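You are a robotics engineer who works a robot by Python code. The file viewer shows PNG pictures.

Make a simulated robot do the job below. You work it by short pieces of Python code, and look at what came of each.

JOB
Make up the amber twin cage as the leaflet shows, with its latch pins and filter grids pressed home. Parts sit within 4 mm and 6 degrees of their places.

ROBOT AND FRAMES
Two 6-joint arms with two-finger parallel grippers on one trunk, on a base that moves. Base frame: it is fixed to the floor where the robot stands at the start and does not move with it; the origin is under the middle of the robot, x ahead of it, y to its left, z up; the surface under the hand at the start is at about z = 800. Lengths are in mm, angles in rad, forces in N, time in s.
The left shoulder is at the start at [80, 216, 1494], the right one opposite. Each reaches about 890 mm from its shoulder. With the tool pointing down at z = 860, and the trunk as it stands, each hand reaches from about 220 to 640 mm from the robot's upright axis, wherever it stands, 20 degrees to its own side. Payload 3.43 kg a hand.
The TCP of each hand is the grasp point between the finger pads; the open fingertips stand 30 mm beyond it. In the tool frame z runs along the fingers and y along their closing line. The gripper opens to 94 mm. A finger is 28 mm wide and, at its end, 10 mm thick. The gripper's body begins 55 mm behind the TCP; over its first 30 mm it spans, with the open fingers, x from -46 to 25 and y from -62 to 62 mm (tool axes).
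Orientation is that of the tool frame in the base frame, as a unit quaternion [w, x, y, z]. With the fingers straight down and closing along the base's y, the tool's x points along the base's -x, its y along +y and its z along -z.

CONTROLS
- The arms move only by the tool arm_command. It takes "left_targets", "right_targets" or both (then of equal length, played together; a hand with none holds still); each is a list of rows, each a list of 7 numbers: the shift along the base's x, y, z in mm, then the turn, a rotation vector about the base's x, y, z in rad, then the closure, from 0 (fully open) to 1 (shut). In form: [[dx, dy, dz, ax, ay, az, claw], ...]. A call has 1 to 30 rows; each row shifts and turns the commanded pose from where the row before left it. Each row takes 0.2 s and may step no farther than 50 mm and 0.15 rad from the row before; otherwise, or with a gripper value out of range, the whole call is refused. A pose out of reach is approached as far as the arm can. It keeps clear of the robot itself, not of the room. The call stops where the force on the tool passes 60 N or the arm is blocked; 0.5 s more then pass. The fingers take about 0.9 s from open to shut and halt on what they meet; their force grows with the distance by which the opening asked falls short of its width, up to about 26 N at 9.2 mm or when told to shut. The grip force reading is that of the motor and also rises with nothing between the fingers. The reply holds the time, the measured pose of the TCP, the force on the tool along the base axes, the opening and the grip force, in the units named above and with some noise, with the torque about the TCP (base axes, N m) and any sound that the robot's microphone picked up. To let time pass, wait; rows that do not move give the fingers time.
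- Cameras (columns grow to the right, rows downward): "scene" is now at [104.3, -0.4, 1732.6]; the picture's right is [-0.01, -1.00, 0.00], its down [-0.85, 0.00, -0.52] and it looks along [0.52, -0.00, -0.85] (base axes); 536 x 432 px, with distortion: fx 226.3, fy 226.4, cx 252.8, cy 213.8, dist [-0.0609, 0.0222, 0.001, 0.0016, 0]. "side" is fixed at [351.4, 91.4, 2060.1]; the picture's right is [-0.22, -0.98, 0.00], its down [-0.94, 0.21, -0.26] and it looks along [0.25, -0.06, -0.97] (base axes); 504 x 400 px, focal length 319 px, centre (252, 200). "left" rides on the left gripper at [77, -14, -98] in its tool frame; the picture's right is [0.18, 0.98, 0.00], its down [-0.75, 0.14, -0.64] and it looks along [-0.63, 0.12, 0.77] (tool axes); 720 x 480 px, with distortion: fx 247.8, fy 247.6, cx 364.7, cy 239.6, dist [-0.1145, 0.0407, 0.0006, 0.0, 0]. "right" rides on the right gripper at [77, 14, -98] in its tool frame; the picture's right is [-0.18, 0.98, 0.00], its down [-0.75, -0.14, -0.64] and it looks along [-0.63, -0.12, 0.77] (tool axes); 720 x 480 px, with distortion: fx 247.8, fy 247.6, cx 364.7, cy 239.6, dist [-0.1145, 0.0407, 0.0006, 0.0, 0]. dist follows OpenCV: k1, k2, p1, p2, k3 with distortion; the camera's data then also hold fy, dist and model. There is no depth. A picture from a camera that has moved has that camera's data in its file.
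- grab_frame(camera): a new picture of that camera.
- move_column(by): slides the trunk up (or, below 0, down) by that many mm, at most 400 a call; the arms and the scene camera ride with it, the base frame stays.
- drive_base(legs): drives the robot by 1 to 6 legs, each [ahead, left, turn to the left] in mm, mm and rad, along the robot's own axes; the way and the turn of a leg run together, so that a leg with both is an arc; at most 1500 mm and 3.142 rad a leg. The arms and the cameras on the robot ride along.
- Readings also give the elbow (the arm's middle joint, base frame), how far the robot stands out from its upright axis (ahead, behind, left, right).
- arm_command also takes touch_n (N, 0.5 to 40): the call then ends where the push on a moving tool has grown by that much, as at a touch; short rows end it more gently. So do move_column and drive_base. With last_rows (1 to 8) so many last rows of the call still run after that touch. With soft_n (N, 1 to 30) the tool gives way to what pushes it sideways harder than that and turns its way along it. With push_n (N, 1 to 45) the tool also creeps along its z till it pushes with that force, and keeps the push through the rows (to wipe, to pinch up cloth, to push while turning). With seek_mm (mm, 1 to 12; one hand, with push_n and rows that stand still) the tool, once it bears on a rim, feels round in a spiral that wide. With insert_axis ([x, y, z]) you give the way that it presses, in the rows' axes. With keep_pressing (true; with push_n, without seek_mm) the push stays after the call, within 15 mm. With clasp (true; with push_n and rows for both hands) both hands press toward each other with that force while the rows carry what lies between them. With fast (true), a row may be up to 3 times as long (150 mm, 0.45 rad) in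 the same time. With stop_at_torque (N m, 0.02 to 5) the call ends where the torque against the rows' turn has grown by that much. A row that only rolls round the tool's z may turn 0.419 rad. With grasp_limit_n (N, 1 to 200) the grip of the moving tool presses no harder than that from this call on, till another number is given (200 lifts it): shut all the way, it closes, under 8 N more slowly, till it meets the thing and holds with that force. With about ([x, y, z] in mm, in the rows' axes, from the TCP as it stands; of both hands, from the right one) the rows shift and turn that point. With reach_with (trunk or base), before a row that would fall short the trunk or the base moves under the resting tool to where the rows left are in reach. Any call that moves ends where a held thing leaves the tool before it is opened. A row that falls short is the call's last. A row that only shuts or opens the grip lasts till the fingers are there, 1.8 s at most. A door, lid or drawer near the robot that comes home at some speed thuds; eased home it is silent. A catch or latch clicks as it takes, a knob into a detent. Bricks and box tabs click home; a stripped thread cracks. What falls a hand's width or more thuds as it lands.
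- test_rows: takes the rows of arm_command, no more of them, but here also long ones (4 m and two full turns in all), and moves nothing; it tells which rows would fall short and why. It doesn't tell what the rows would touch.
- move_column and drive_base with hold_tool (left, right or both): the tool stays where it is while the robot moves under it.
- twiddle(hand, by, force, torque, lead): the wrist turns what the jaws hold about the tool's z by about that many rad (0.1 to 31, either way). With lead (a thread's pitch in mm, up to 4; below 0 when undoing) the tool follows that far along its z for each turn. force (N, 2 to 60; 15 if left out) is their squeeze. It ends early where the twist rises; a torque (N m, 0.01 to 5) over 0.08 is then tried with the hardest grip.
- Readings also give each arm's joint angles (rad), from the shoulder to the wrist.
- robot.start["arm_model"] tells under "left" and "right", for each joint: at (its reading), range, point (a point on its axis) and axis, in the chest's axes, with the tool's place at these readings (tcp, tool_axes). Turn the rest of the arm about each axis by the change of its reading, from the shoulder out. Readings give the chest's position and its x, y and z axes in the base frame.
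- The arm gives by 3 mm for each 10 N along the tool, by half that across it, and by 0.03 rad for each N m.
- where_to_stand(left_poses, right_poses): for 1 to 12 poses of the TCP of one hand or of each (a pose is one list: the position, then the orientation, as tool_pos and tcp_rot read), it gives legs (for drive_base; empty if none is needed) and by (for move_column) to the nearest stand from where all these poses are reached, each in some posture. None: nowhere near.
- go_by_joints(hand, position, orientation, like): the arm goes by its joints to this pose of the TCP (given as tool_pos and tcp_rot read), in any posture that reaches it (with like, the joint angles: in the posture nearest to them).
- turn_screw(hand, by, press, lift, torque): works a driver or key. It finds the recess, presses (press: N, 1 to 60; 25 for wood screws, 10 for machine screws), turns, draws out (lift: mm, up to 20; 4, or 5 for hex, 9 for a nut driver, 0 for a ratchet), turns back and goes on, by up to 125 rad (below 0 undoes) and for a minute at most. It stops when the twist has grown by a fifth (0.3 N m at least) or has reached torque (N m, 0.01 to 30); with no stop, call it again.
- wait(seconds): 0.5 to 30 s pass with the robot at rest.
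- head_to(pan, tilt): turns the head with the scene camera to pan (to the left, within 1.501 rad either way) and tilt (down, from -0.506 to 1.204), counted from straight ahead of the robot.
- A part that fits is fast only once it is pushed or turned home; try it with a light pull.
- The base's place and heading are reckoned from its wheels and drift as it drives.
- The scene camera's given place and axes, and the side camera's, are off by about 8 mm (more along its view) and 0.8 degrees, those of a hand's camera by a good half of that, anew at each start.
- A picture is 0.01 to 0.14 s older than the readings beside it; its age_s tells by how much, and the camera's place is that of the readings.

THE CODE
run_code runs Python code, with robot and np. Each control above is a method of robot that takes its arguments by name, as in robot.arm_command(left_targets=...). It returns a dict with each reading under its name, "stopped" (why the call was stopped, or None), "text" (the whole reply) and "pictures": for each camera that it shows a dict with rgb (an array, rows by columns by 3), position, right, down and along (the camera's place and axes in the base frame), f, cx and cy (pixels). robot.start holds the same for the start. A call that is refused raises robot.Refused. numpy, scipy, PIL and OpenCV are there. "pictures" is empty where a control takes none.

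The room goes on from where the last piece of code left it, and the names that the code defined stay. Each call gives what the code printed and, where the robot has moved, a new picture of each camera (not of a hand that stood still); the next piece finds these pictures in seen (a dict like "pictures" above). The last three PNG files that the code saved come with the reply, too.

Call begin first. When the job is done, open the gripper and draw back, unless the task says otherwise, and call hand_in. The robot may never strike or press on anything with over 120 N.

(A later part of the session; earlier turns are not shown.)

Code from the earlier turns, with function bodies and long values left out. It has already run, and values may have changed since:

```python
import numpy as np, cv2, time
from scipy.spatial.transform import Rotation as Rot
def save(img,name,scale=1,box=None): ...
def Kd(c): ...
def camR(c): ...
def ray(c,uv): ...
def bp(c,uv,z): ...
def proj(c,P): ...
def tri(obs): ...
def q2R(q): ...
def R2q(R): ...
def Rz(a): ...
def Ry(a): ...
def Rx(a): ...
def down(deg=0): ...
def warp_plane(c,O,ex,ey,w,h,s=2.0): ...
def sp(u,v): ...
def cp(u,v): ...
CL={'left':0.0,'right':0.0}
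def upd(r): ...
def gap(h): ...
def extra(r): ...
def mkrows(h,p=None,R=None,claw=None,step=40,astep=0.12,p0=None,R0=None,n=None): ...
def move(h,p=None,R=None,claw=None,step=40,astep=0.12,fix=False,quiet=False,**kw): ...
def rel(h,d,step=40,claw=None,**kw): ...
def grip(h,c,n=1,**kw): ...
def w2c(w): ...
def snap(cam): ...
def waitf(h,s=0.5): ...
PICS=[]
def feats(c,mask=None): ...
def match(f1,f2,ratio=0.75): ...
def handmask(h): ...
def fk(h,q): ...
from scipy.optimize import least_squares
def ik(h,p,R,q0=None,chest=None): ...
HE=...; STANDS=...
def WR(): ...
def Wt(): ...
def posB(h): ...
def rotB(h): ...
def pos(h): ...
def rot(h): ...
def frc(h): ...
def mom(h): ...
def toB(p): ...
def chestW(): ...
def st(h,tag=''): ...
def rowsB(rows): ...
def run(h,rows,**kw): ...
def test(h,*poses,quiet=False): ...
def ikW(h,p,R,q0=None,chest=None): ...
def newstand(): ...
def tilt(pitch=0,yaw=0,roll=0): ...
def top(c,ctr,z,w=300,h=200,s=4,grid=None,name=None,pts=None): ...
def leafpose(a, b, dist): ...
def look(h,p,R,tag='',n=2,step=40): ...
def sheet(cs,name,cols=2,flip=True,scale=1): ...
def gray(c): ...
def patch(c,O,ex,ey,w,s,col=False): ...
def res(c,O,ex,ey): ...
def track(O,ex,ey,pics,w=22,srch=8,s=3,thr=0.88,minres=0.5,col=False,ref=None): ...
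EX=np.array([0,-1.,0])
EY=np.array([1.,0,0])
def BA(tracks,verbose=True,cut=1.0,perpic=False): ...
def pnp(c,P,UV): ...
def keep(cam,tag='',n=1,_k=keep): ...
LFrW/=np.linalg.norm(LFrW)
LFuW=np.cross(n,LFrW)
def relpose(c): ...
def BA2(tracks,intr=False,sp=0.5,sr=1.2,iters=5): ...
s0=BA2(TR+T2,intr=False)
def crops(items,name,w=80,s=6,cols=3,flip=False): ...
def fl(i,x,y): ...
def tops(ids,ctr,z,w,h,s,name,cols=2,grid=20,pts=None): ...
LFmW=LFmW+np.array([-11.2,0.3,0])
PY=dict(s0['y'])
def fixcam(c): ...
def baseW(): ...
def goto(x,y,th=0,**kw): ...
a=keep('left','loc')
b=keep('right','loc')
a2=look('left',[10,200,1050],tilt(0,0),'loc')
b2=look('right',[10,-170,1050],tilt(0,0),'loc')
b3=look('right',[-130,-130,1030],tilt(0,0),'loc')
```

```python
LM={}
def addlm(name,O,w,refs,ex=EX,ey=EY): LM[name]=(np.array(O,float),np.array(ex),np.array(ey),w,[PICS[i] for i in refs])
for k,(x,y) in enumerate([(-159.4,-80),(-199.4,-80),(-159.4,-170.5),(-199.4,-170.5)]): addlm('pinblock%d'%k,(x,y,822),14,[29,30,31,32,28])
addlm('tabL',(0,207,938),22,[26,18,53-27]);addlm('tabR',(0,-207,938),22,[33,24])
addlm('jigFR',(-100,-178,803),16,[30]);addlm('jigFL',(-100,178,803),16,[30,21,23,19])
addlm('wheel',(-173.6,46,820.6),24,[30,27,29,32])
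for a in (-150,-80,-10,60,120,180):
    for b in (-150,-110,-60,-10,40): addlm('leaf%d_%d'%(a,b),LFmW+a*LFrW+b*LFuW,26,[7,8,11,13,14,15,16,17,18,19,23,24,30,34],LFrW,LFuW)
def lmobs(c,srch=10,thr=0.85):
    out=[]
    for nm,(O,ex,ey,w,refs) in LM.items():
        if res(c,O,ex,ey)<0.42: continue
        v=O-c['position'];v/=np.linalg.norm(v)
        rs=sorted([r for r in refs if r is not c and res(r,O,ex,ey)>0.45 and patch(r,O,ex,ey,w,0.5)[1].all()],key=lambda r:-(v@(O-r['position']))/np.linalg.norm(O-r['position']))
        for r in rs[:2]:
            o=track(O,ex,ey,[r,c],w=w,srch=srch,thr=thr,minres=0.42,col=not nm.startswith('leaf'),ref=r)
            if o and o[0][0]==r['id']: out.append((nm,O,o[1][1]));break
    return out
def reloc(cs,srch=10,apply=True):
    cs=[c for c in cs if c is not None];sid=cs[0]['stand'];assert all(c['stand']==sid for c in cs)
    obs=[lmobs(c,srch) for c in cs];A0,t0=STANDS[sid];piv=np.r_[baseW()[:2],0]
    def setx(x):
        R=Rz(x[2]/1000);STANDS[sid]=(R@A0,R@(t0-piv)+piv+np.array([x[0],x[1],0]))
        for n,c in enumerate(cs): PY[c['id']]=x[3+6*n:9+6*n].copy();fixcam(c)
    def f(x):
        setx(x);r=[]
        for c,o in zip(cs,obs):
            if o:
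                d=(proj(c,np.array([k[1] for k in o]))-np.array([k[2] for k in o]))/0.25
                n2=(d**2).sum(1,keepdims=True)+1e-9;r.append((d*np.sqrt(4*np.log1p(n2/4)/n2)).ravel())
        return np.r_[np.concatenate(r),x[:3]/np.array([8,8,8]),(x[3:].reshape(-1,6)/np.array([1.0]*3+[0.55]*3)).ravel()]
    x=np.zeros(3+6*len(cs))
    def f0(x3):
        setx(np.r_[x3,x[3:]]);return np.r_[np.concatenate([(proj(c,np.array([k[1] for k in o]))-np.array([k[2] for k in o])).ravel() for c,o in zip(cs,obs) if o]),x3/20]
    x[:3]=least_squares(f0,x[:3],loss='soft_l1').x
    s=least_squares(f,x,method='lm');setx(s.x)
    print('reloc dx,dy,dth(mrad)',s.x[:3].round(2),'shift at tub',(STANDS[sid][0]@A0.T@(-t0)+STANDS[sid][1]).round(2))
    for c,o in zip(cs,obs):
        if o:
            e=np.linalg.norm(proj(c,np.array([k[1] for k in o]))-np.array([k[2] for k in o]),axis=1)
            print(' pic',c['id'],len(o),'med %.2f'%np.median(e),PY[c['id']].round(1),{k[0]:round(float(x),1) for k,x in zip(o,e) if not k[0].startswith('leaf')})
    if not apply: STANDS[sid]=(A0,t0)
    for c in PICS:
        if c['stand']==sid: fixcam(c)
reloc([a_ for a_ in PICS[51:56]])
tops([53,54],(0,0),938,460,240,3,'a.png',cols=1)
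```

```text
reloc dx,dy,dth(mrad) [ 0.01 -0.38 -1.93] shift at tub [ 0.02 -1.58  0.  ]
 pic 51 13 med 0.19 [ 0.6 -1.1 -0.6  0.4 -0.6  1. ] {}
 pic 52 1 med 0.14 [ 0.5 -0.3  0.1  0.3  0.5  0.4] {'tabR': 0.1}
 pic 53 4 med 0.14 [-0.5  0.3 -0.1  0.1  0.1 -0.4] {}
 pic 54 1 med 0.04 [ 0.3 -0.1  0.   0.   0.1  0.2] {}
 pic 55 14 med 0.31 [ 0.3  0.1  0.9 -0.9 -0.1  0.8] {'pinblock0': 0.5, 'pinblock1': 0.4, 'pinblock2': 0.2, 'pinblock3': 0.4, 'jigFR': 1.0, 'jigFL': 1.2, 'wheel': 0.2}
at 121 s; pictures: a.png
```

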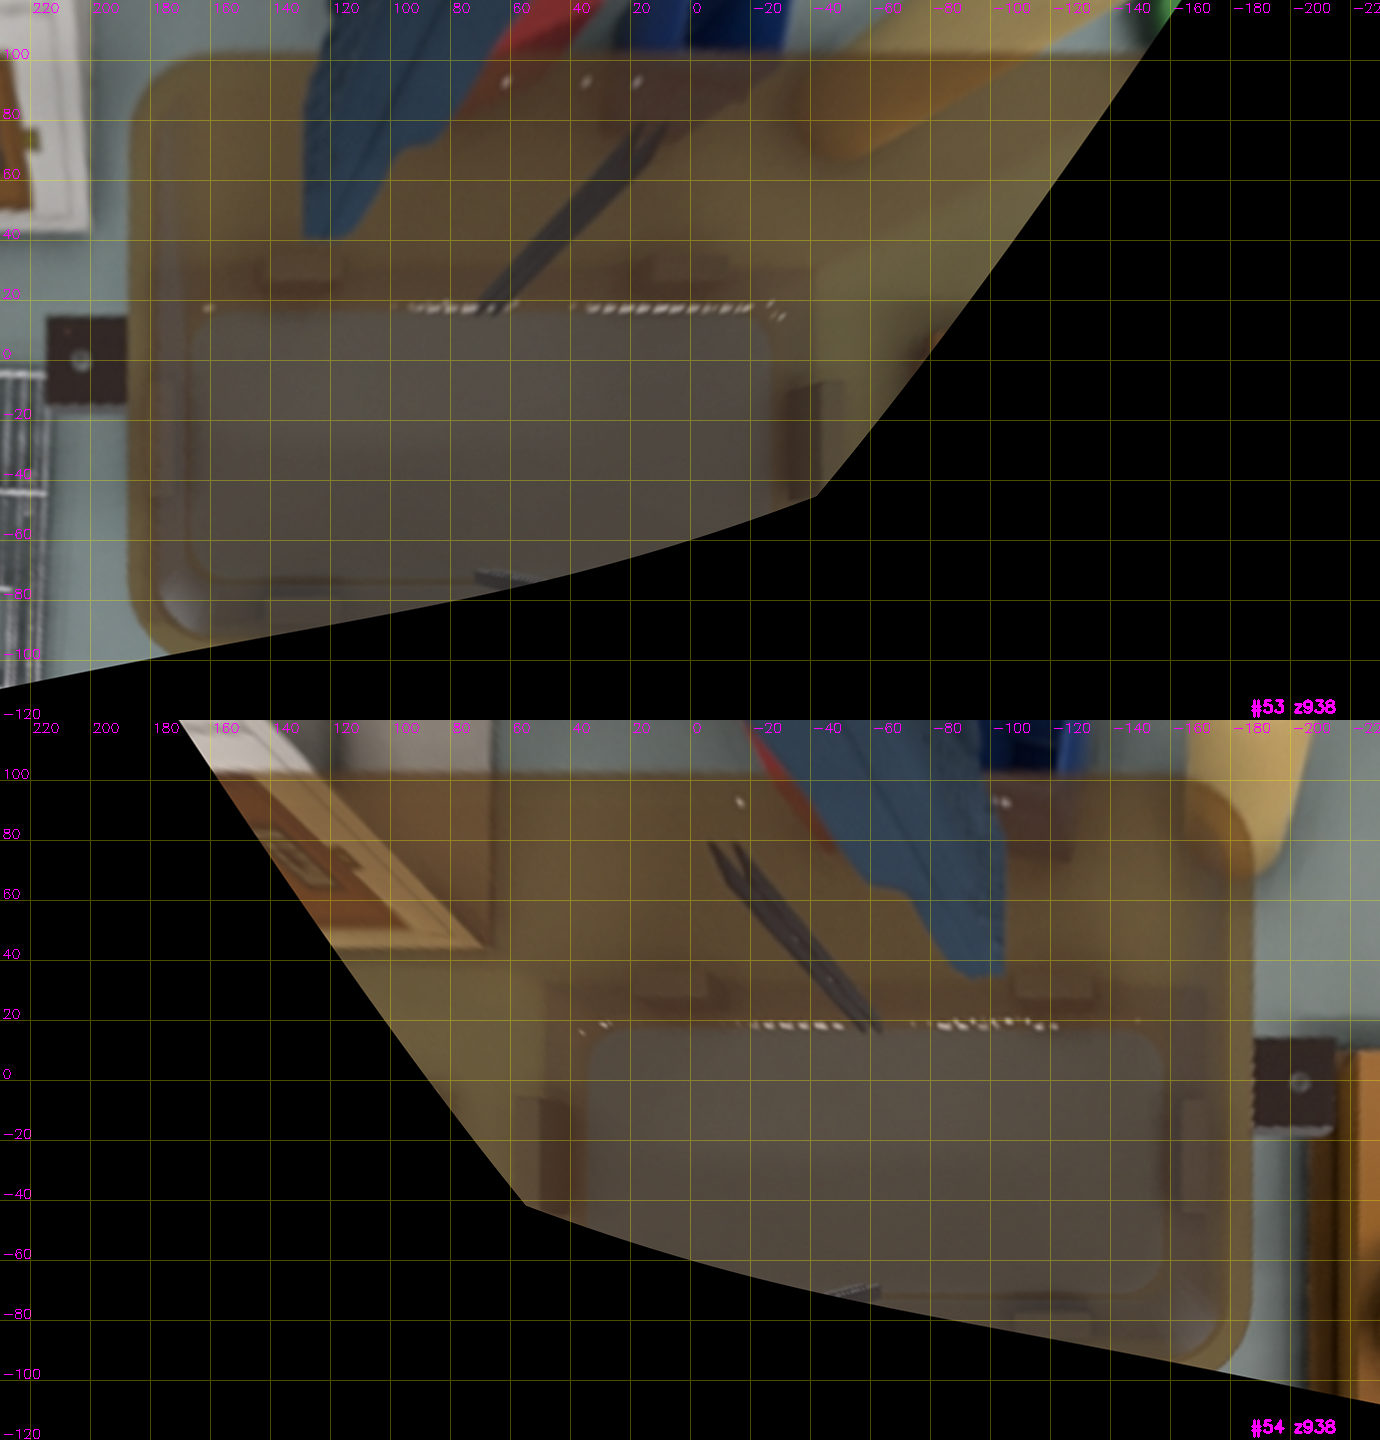

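```python
V=[]
V.append(look('left',[150,120,1040],tilt(18,0),'hut'))
V.append(look('left',[170,110,1010],tilt(25,-40),'hut'))
V.append(look('left',[160,10,1040],tilt(22,0),'hut'))
move('left',[-60,300,1060],tilt(0,0),quiet=True)
V.append(look('right',[150,-70,1050],tilt(18,0),'hop'))
V.append(look('right',[120,-330,1050],tilt(15,0),'hut'))
V.append(look('right',[130,-480,980],tilt(25,-10),'hut'))
V.append(look('right',[20,-520,960],tilt(0,0),'filt'))
V.append(look('right',[-150,-560,960],tilt(0,0),'filt'))
V.append(look('right',[-170,-560,960],tilt(0,-90),'filt'))
V.append(look('right',[-200,-380,1000],tilt(0,-90),'lid'))
V.append(look('right',[-60,-380,1000],tilt(0,-90),'lid'))
V.append(look('right',[-140,-350,1000],tilt(0,0),'lid'))
sheet(V[:6],'a.png');sheet(V[6:],'b.png')
```

```text
skip [150, 120, 1040]
skip [170, 110, 1010]
skip [160, 10, 1040]
skip [150, -70, 1050]
skip [130, -480, 980]
skip [20, -520, 960]
   !! off target by [-2.795 -1.524 -3.   ]
   !! off target by [-1.778 -2.037  3.2  ]
at 139 s; pictures: scene, right, left, side, a.png, b.png
```

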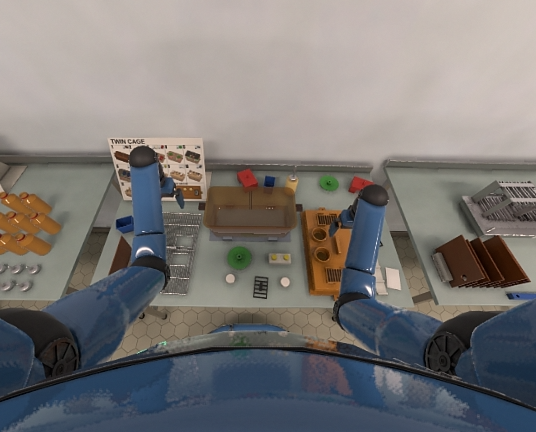

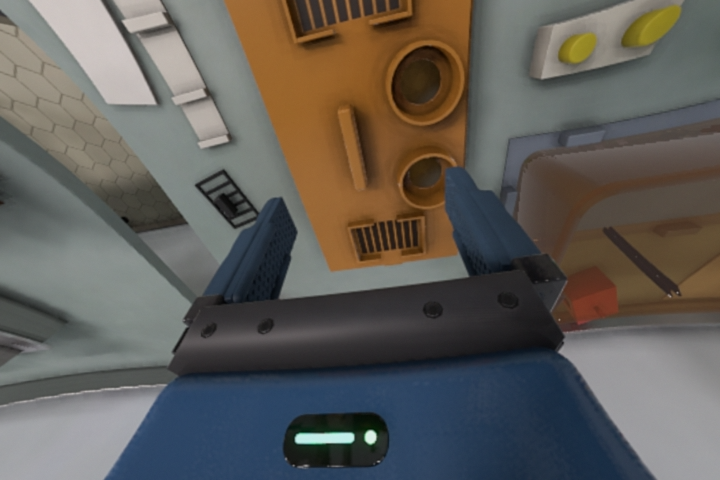

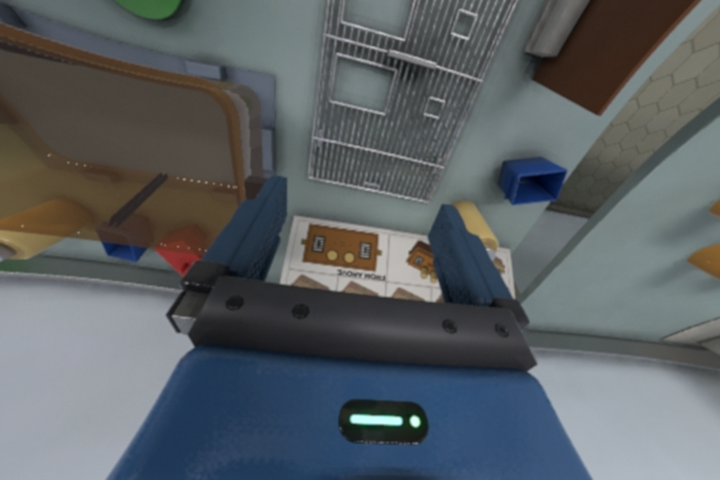

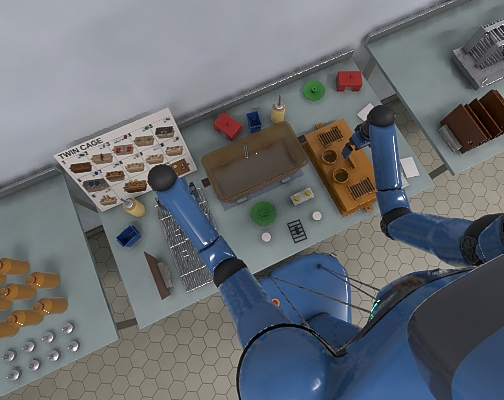

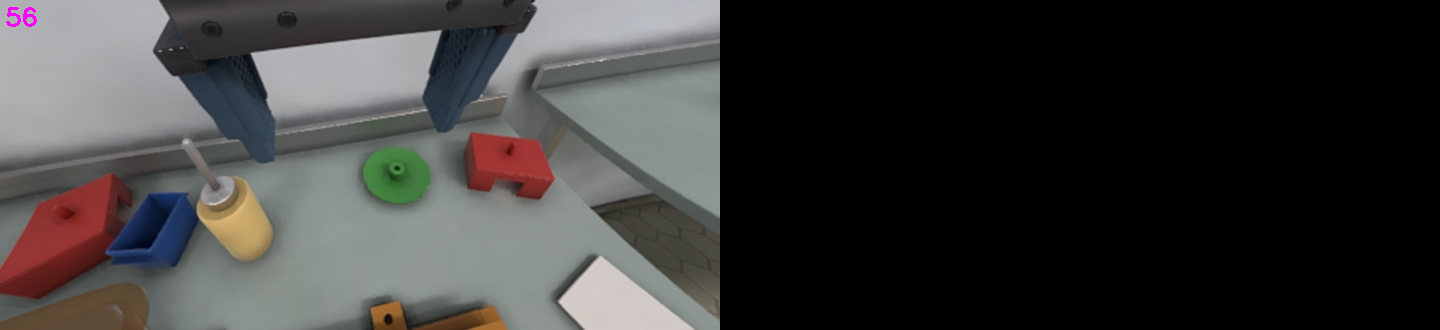

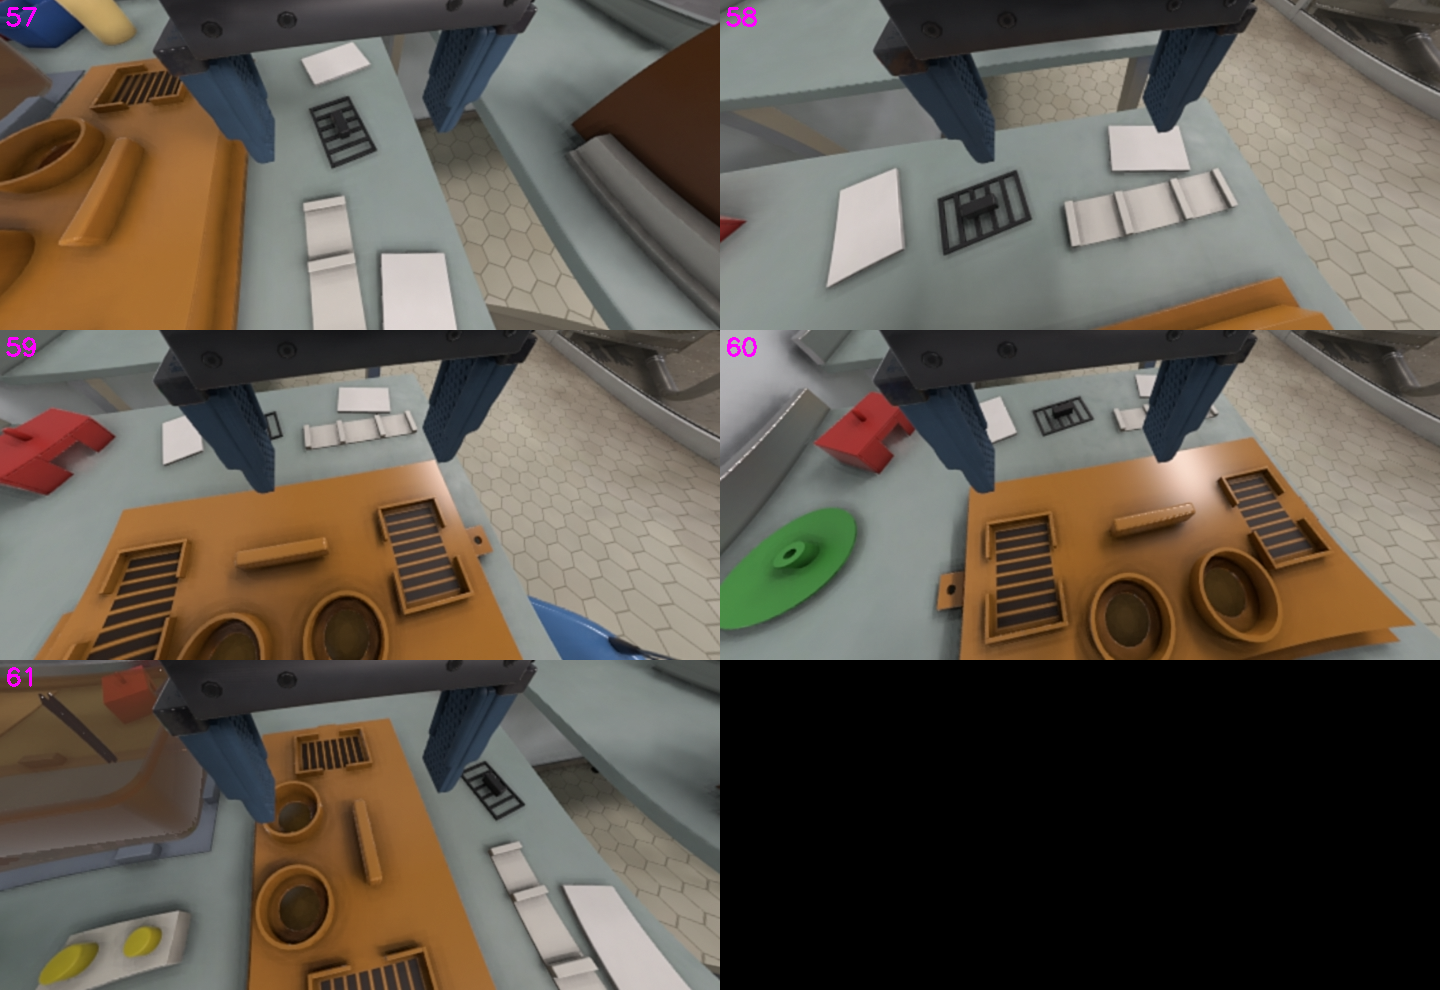

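```python
move('right',[-120,-330,1060],tilt(10,0),quiet=True)
test('left',([-200,480,1030],tilt(0,0)),([-231,501,1000],None),([-231,501,922],None),([-231,501,970],None),([-100,330,1060],None),([-20,250,1078],None),([0,0,1078],None),([0,0,925],None))
d1=look('left',[-170,470,1030],tilt(0,0),'div')
d2=look('left',[-231,501,1000],tilt(0,0),'div')
tops([d1,d2,22],(-231,501),929,60,220,6,'a.png',cols=3,grid=10)
```

```text
left 12 rows: left hand would fall short: row 7 (row 7: joint 5 at its end (1 is at the shoulder); short by 11.0 mm and 0.0 rad; another posture of the arm reaches the last pose; with reach_with the robot looks for a place from which the rows are in reach)
at 144 s; pictures: scene, right, left, side, a.png
```

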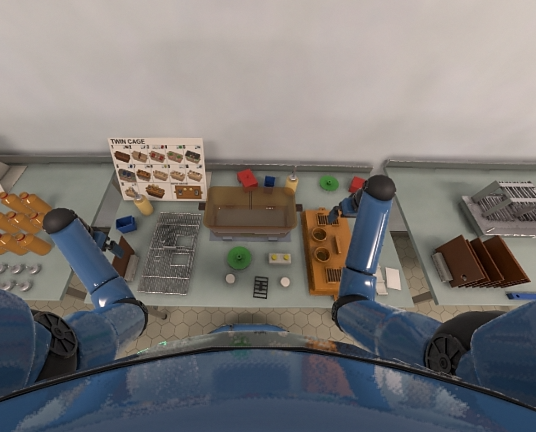

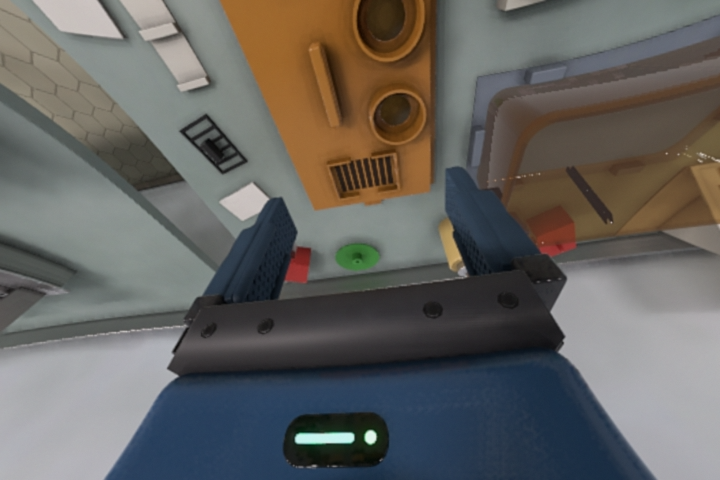

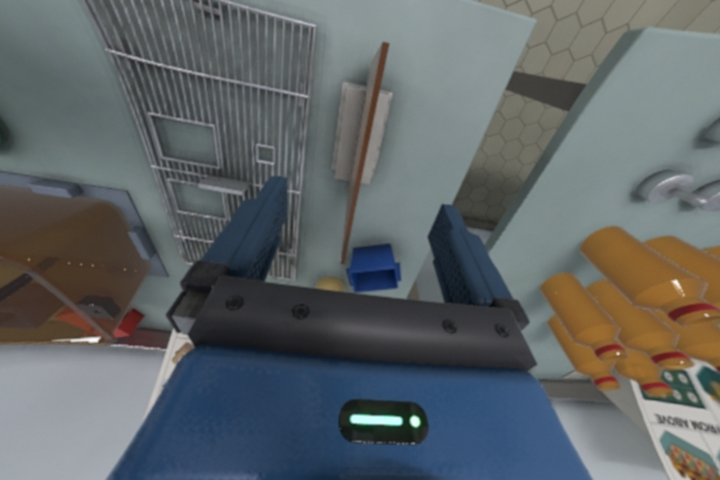

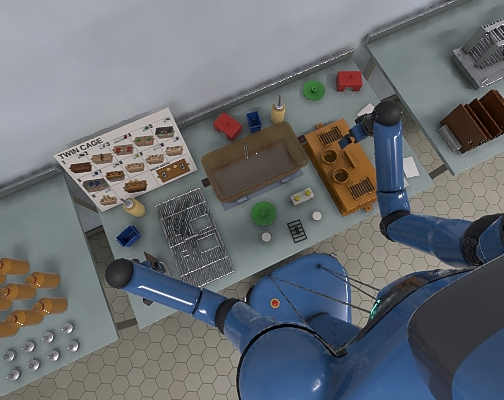

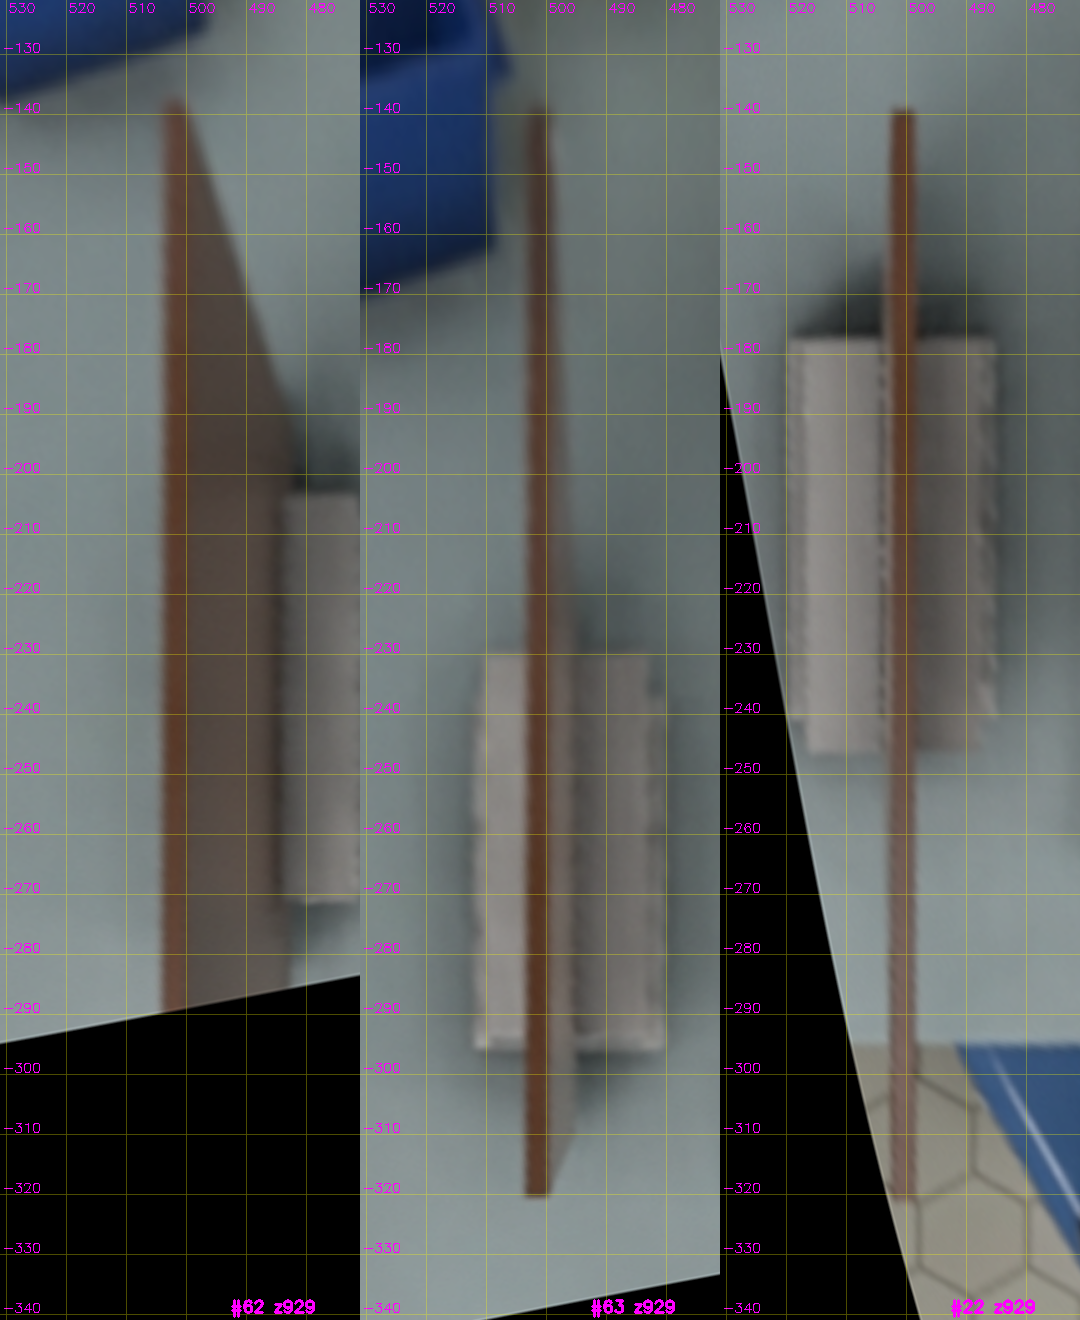

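```python
CAMOFF={'left':np.array([77,-14,-98.]),'right':np.array([77,14,-98.])}
def nomR(h):
    s=1 if h=='left' else -1
    al=np.array([-0.6314,0.1190*s,0.7663]);rt=np.array([0.1854*s,0.9827,0]);rt-=al*(rt@al)/(al@al)
    al/=np.linalg.norm(al);rt/=np.linalg.norm(rt);return np.array([rt,np.cross(al,rt),al]).T
for h in('left','right'):
    cs=[c for c in PICS[7:] if c['cam']==h]
    M=Rot.from_matrix([c['tR'].T@c['RB'] for c in cs]);Mm=M.mean().as_matrix()
    print(h,np.mean([c['tR'].T@(c['pB']-c['tp']) for c in cs],0),np.std([c['tR'].T@(c['pB']-c['tp']) for c in cs],0),(M*M.mean().inv()).as_rotvec().std(0)*1000,Mm.T)
NOM={h:Rot.from_matrix([c['tR'].T@c['RB'] for c in PICS[7:] if c['cam']==h]).mean().as_matrix() for h in('left','right')}
CAMOFF={h:np.mean([c['tR'].T@(c['pB']-c['tp']) for c in PICS[7:] if c['cam']==h],0) for h in('left','right')}
def tcp_of(c):
    """TCP pose in W consistent with this picture's (corrected) camera pose"""
    h=c['cam'];dR,dt=HE[h];Rc=np.array([c['right'],c['down'],c['along']]).T@dR.T
    R=Rc@NOM[h].T;p=c['position']-Rc@dt-R@CAMOFF[h]
    return p,R
def pose2(h):
    c=robot.grab_frame(camera=h)['pictures'][h];R=camR(c)@NOM[h].T;p=np.array(c['position'])-R@CAMOFF[h]
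    p=WR()@p+Wt();R=WR()@R
    Rm=Rot.from_matrix([R,rot(h)]).mean().as_matrix()
    return 0.6*p+0.4*pos(h),Rm
def step(h,d=(0,0,0),w=(0,0,0),n=None,sz=25,claw=None,hold=0,quiet=False,**kw):
    d=np.array(d,float);w=np.array(w,float)
    if n is None: n=int(max(1,np.ceil(np.linalg.norm(d)/sz),np.ceil(np.linalg.norm(w)/0.1)))
    c=CL[h] if claw is None else claw
    r=run(h,[[*(d/n),*(w/n),c]]*n+[[0,0,0,0,0,0,c]]*hold,**kw)
    if not quiet or r['stopped']: st(h)
    return r
def fine(h,p,R,it=2,tol=0.6,quiet=False):
    for i in range(it):
        p0,R0=pose2(h);d=np.array(p,float)-p0;w=Rot.from_matrix(R@R0.T).as_rotvec()
        if np.linalg.norm(d)<tol and np.linalg.norm(w)<0.003: break
        r=step(h,d,w,hold=2,quiet=True)
        if r['stopped']: break
    p0,R0=pose2(h)
    if not quiet: print('fine',h,p0.round(1),'err',(p0-p).round(1),(Rot.from_matrix(R0@R.T).as_rotvec()*1000).round(1),'F',frc(h).round(1))
move('left',[-229.8,501.3,975],tilt(0),claw=w2c(30))
fine('left',[-229.8,501.3,970],tilt(0))
step('left',[0,0,-46],sz=12,touch_n=5)
fine('left',[-229.8,501.3,924],tilt(0))
```

```text
left [ 76.935 -13.838 -98.633] [0.953 0.862 0.943] [2.041 1.463 1.434] [[ 0.184  0.983 -0.   ]
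 [-0.753  0.141 -0.642]
 [-0.631  0.119  0.767]]
right [ 77.104  13.906 -97.569] [1.06  0.905 0.785] [1.21  0.717 1.224] [[-0.185  0.983 -0.001]
 [-0.753 -0.142 -0.642]
 [-0.631 -0.118  0.766]]
 left pos [-229.3  501.3  975.4] yaw 0.2 z [-0.005 -0.006 -1.   ] F [ 0.5  0.4 -0.7] M [-0.01  0.    0.01] gap 30.1 grip 0.1 stop: None t 145.2
fine left [-230.3  500.6  970.6] err [-0.5 -0.7  0.6] [ 2.2 -2.2  2.5] F [-0.4 -0.1 -0.1]
 left pos [-230.5  500.1  926.2] yaw 0.2 z [ 0.002  0.002 -1.   ] F [ 0.1 -1.   0.1] M [ 0.01 -0.02  0.02] gap 30.1 grip 0.1 stop: None t 148.9
fine left [-230.   501.2  924.2] err [-0.2 -0.1  0.2] [ 1.6 -1.8  2.8] F [ 0.5 -0.1  0.4]
at 150 s; pictures: scene, left, side
```

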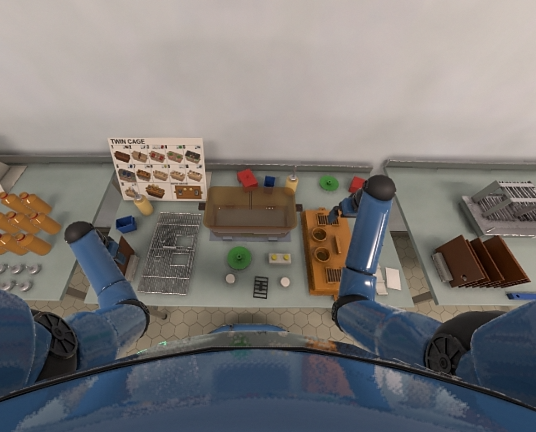

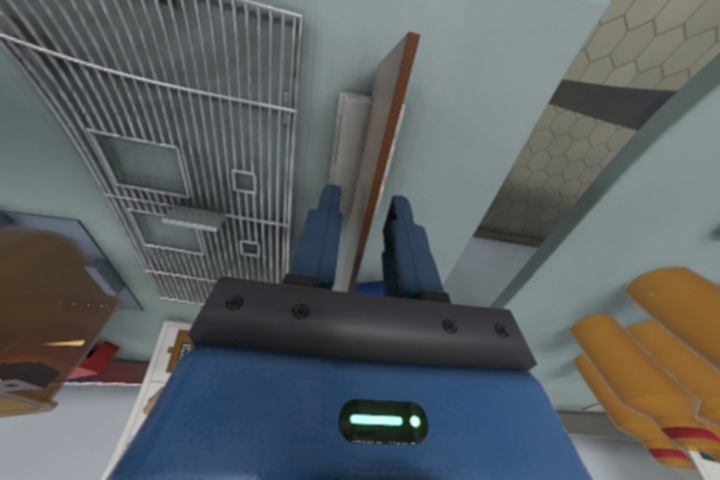

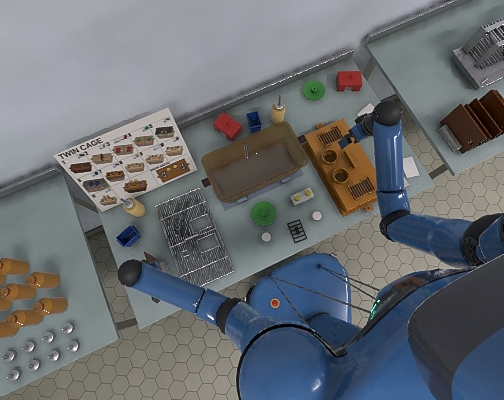

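```python
grip('left',1.0,n=1); waitf('left')
cg=keep('left','divgrip')
step('left',[0,0,20],sz=5,touch_n=15)
step('left',[0,0,45],sz=12)
waitf('left');cg2=keep('left','divgrip')
save(np.hstack([cg['rgb'][:300,260:480],cg2['rgb'][:300,260:480]]),'a.png',3)
```

```text
grip left pos [-229.   502.8  925. ] yaw 0.0 z [ 0.001 -0.006 -1.   ] F [ 0.3 -0.1  0. ] M [ 0.01  0.02 -0.03] gap 8.0 grip 26.3 stop: None t 151.3
wait left pos [-229.   502.8  925. ] yaw 0.0 z [ 0.001 -0.006 -1.   ] F [0.8 0.1 0.4] M [-0.02  0.    0.01] gap 8.0 grip 25.7 stop: None t 151.8
 left pos [-229.1  501.5  944.4] yaw 0.0 z [ 0.001 -0.006 -1.   ] F [ 0.  -0.3 -1.1] M [-0.01  0.01 -0.04] gap 8.0 grip 26.0 stop: None t 153.0
 left pos [-228.7  499.8  988.3] yaw 0.2 z [ 0.003 -0.006 -1.   ] F [ 0.5 -0.3 -0.6] M [ 0.    0.   -0.03] gap 8.0 grip 25.8 stop: None t 154.3
wait left pos [-228.7  499.9  988.2] yaw 0.2 z [ 0.003 -0.006 -1.   ] F [-0.6  0.9 -1.9] M [-0.01 -0.04 -0.03] gap 8.0 grip 26.4 stop: None t 154.8
at 155 s; pictures: scene, left, side, a.png
```

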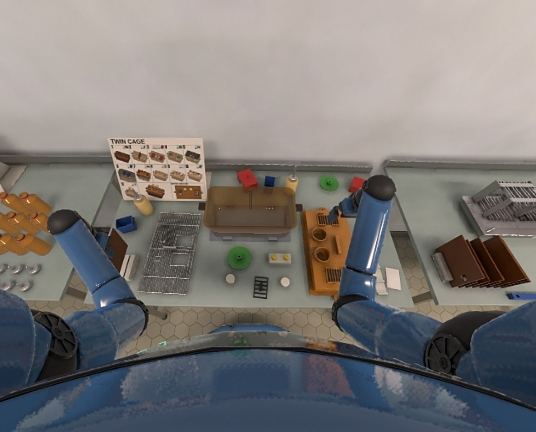

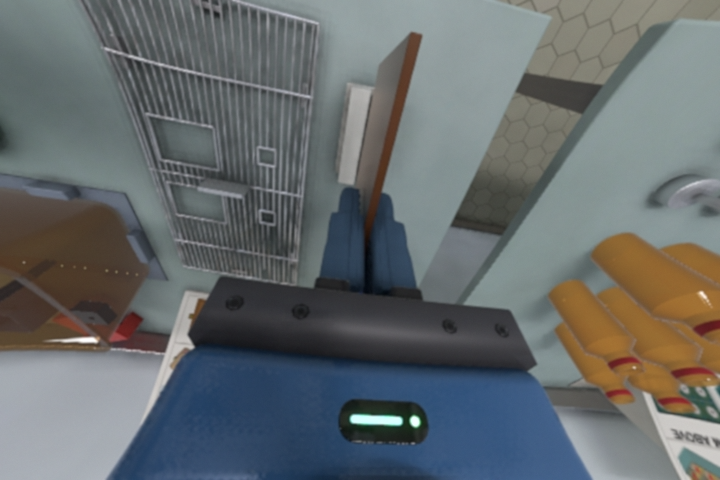

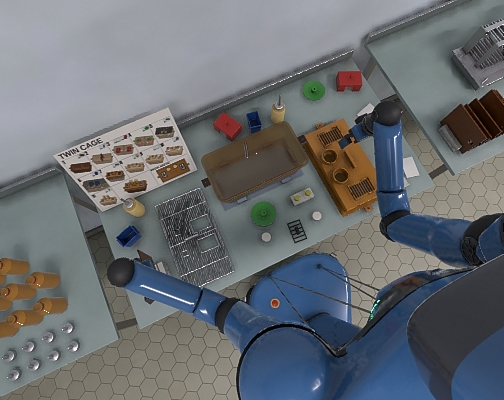

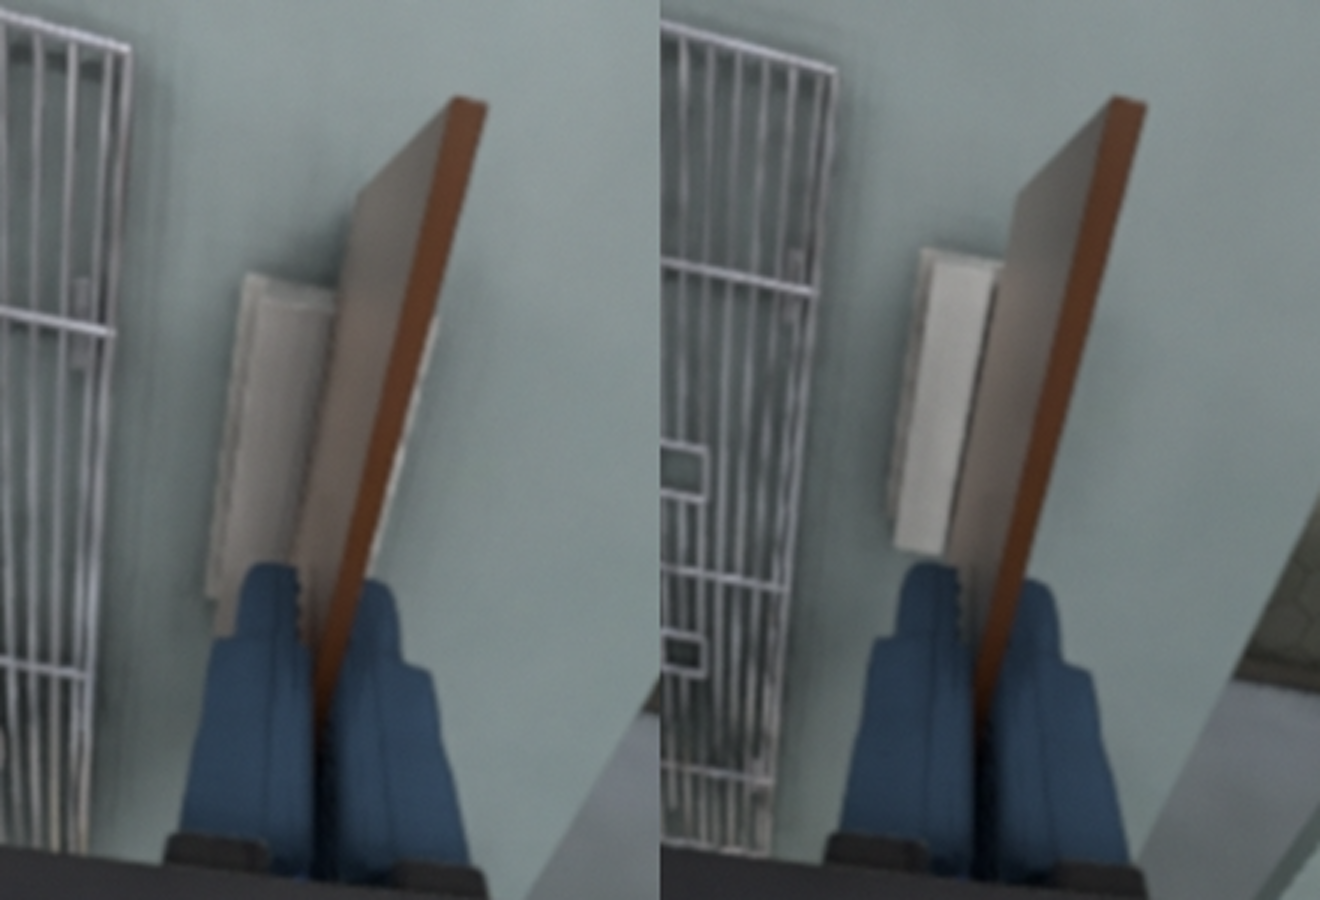

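```python
def intool(c,uv,axis,val):
    p,R=tcp_of(c);o=R.T@(c['position']-p);v=R.T@ray(c,uv)[0];return o+v*(val-o[axis])/v[axis]
print('top near corners',intool(cg2,(411.5,32),2,-5.3),intool(cg2,(422,35),2,-5.3),'top at fingers',intool(cg2,(368,222),2,-5.3),'bottom',intool(cg2,(379.3,65),2,121))
ok=test('left',([-80,400,1030],tilt(0)),([-10,300,1074],None),([0,200,1074],None),([0,0,1074],None),([0,0,925],None))
if ok:
    move('left',[-80,400,1030],tilt(0),step=30,quiet=True);move('left',[-10,300,1074],tilt(0),step=30)
    move('left',[0,200,1074],tilt(0),step=30,quiet=True);move('left',[0,0,1074],tilt(0),step=30)
    fine('left',[0,0,1074],tilt(0))
    step('left',[0,0,-80],sz=15,touch_n=4);fine('left',[0,0,994],tilt(0))
    cd=keep('left','div',n=3);save(cd['rgb'][:300,260:480],'a.png',4)
```

```text
top near corners [90.405 -0.171 -5.3  ] [90.344  3.346 -5.3  ] top at fingers [14.767  0.813 -5.3  ] bottom [ 74.157  -0.292 121.   ]
left 7 rows: every row is in reach
 left pos [ -10.5  302.2 1072.3] yaw -0.3 z [-0.002 -0.004 -1.   ] F [-0.7 -0.4 -1.5] M [ 0.02 -0.01  0.  ] gap 8.0 grip 26.0 stop: None t 158.3
 left pos [  -0.5   -2.6 1074.8] yaw 0.0 z [ 0.006  0.001 -1.   ] F [-1.2 -0.1 -1.1] M [0.04 0.03 0.03] gap 8.0 grip 26.1 stop: None t 161.5
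fine left [  -0.2   -0.  1074.1] err [-0.2 -0.   0.1] [ 0.1 -2.9  0.2] F [-0.5  0.1 -0.5]
 left pos [  1.3   0.8 994.5] yaw 0.0 z [ 0.002 -0.    -1.   ] F [-0.3 -0.3 -1.4] M [0.01 0.04 0.  ] gap 8.0 grip 26.3 stop: None t 166.5
fine left [ -0.8  -1.3 994.8] err [-0.8 -1.3  0.8] [0.3 5.6 0.3] F [ 0.5 -0.6 -0.3]
at 168 s; pictures: scene, left, side, a.png
```

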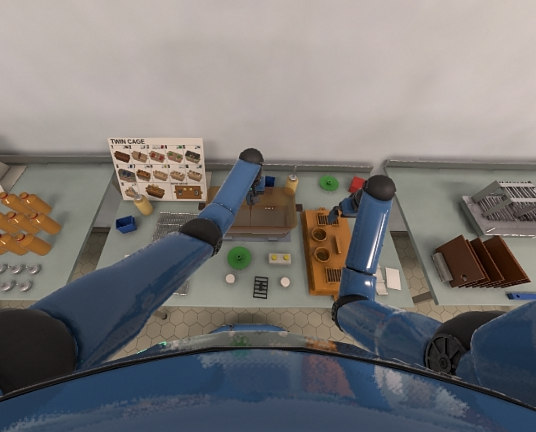

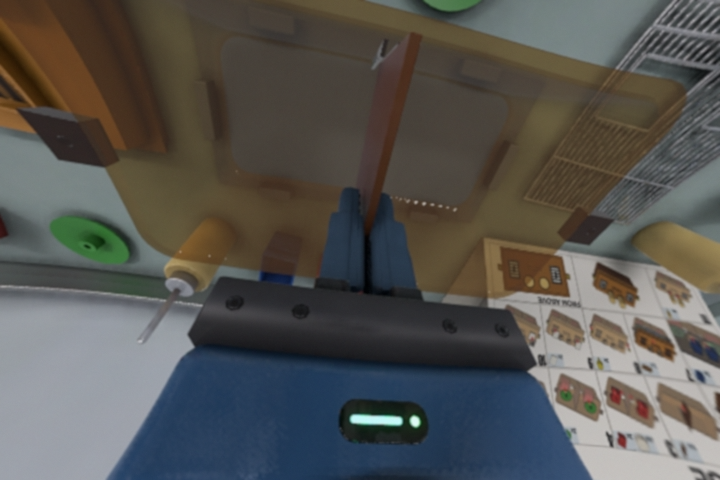

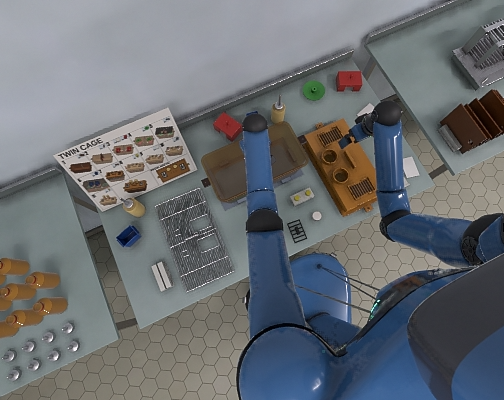

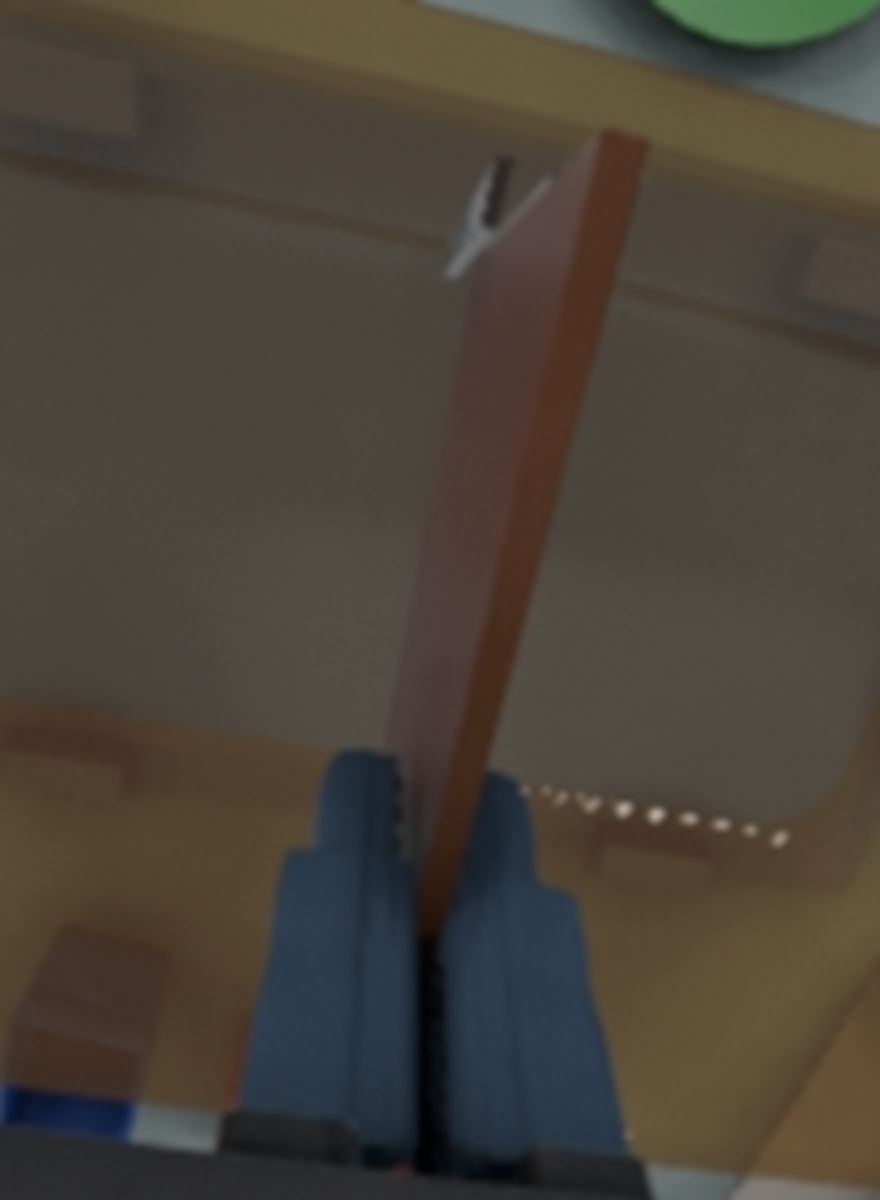

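```python
def draw(c,polys,name=None,box=None,s=4,col=(0,255,255),pts=None):
    x0,y0,x1,y1=box if box is not None else (0,0,c['rgb'].shape[1],c['rgb'].shape[0])
    im=cv2.resize(c['rgb'][y0:y1,x0:x1],None,fx=s,fy=s,interpolation=cv2.INTER_CUBIC).copy()
    for P in polys:
        P=np.array(P,float)
        Q=np.vstack([np.linspace(P[i],P[i+1],8) for i in range(len(P)-1)])
        uv=(proj(c,Q)-[x0,y0]+0.5)*s-0.5
        cv2.polylines(im,[(uv*16).astype(np.int32)],False,col,1,cv2.LINE_AA,4)
    if pts is not None:
        for p in pts:
            uv=(proj(c,p)-[x0,y0]+0.5)*s-0.5;cv2.drawMarker(im,(int(uv[0]),int(uv[1])),(255,0,0),cv2.MARKER_CROSS,10,1)
    if name: save(im,name)
    return im
p,R=tcp_of(cd);print(p,Rot.from_matrix(R@tilt(0).T).as_rotvec()*1000)
print('fingers',intool(cd,(260+392/4,760/4),2,30),intool(cd,(260+490/4,775/4),2,30))
print('rib tops',bp(cd,(384.8,39.6),924),bp(cd,(397.6,44),924),'rib bottom',bp(cd,(372.7,69),806))
print('div',p+R@intool(cd,(410.8,31.8),2,-5.3),p+R@intool(cd,(422,35),2,-5.3))
tops([cd],(0,0),938,460,240,3,'a.png',cols=1)
ims=[top(PICS[i],(x,0),z,40,50,10,grid=5) for x,z in((88,925),(-88,925)) for i in (24,32,28,27)]
save(np.vstack([np.hstack(ims[:4]),np.hstack(ims[4:])]),'b.png')
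```

```text
[ -0.896  -1.024 995.064] [-0.181  5.22  -0.073]
fingers [12.243 -4.329 30.   ] [12.501 10.794 30.   ]
rib tops [-90.518  -4.105 924.   ] [-89.922   3.627 924.   ] rib bottom [-68.419  -2.837 806.   ]
div [ -91.276   -1.42  1000.836] [ -91.211    2.33  1000.835]
at 168 s; pictures: a.png, b.png
```

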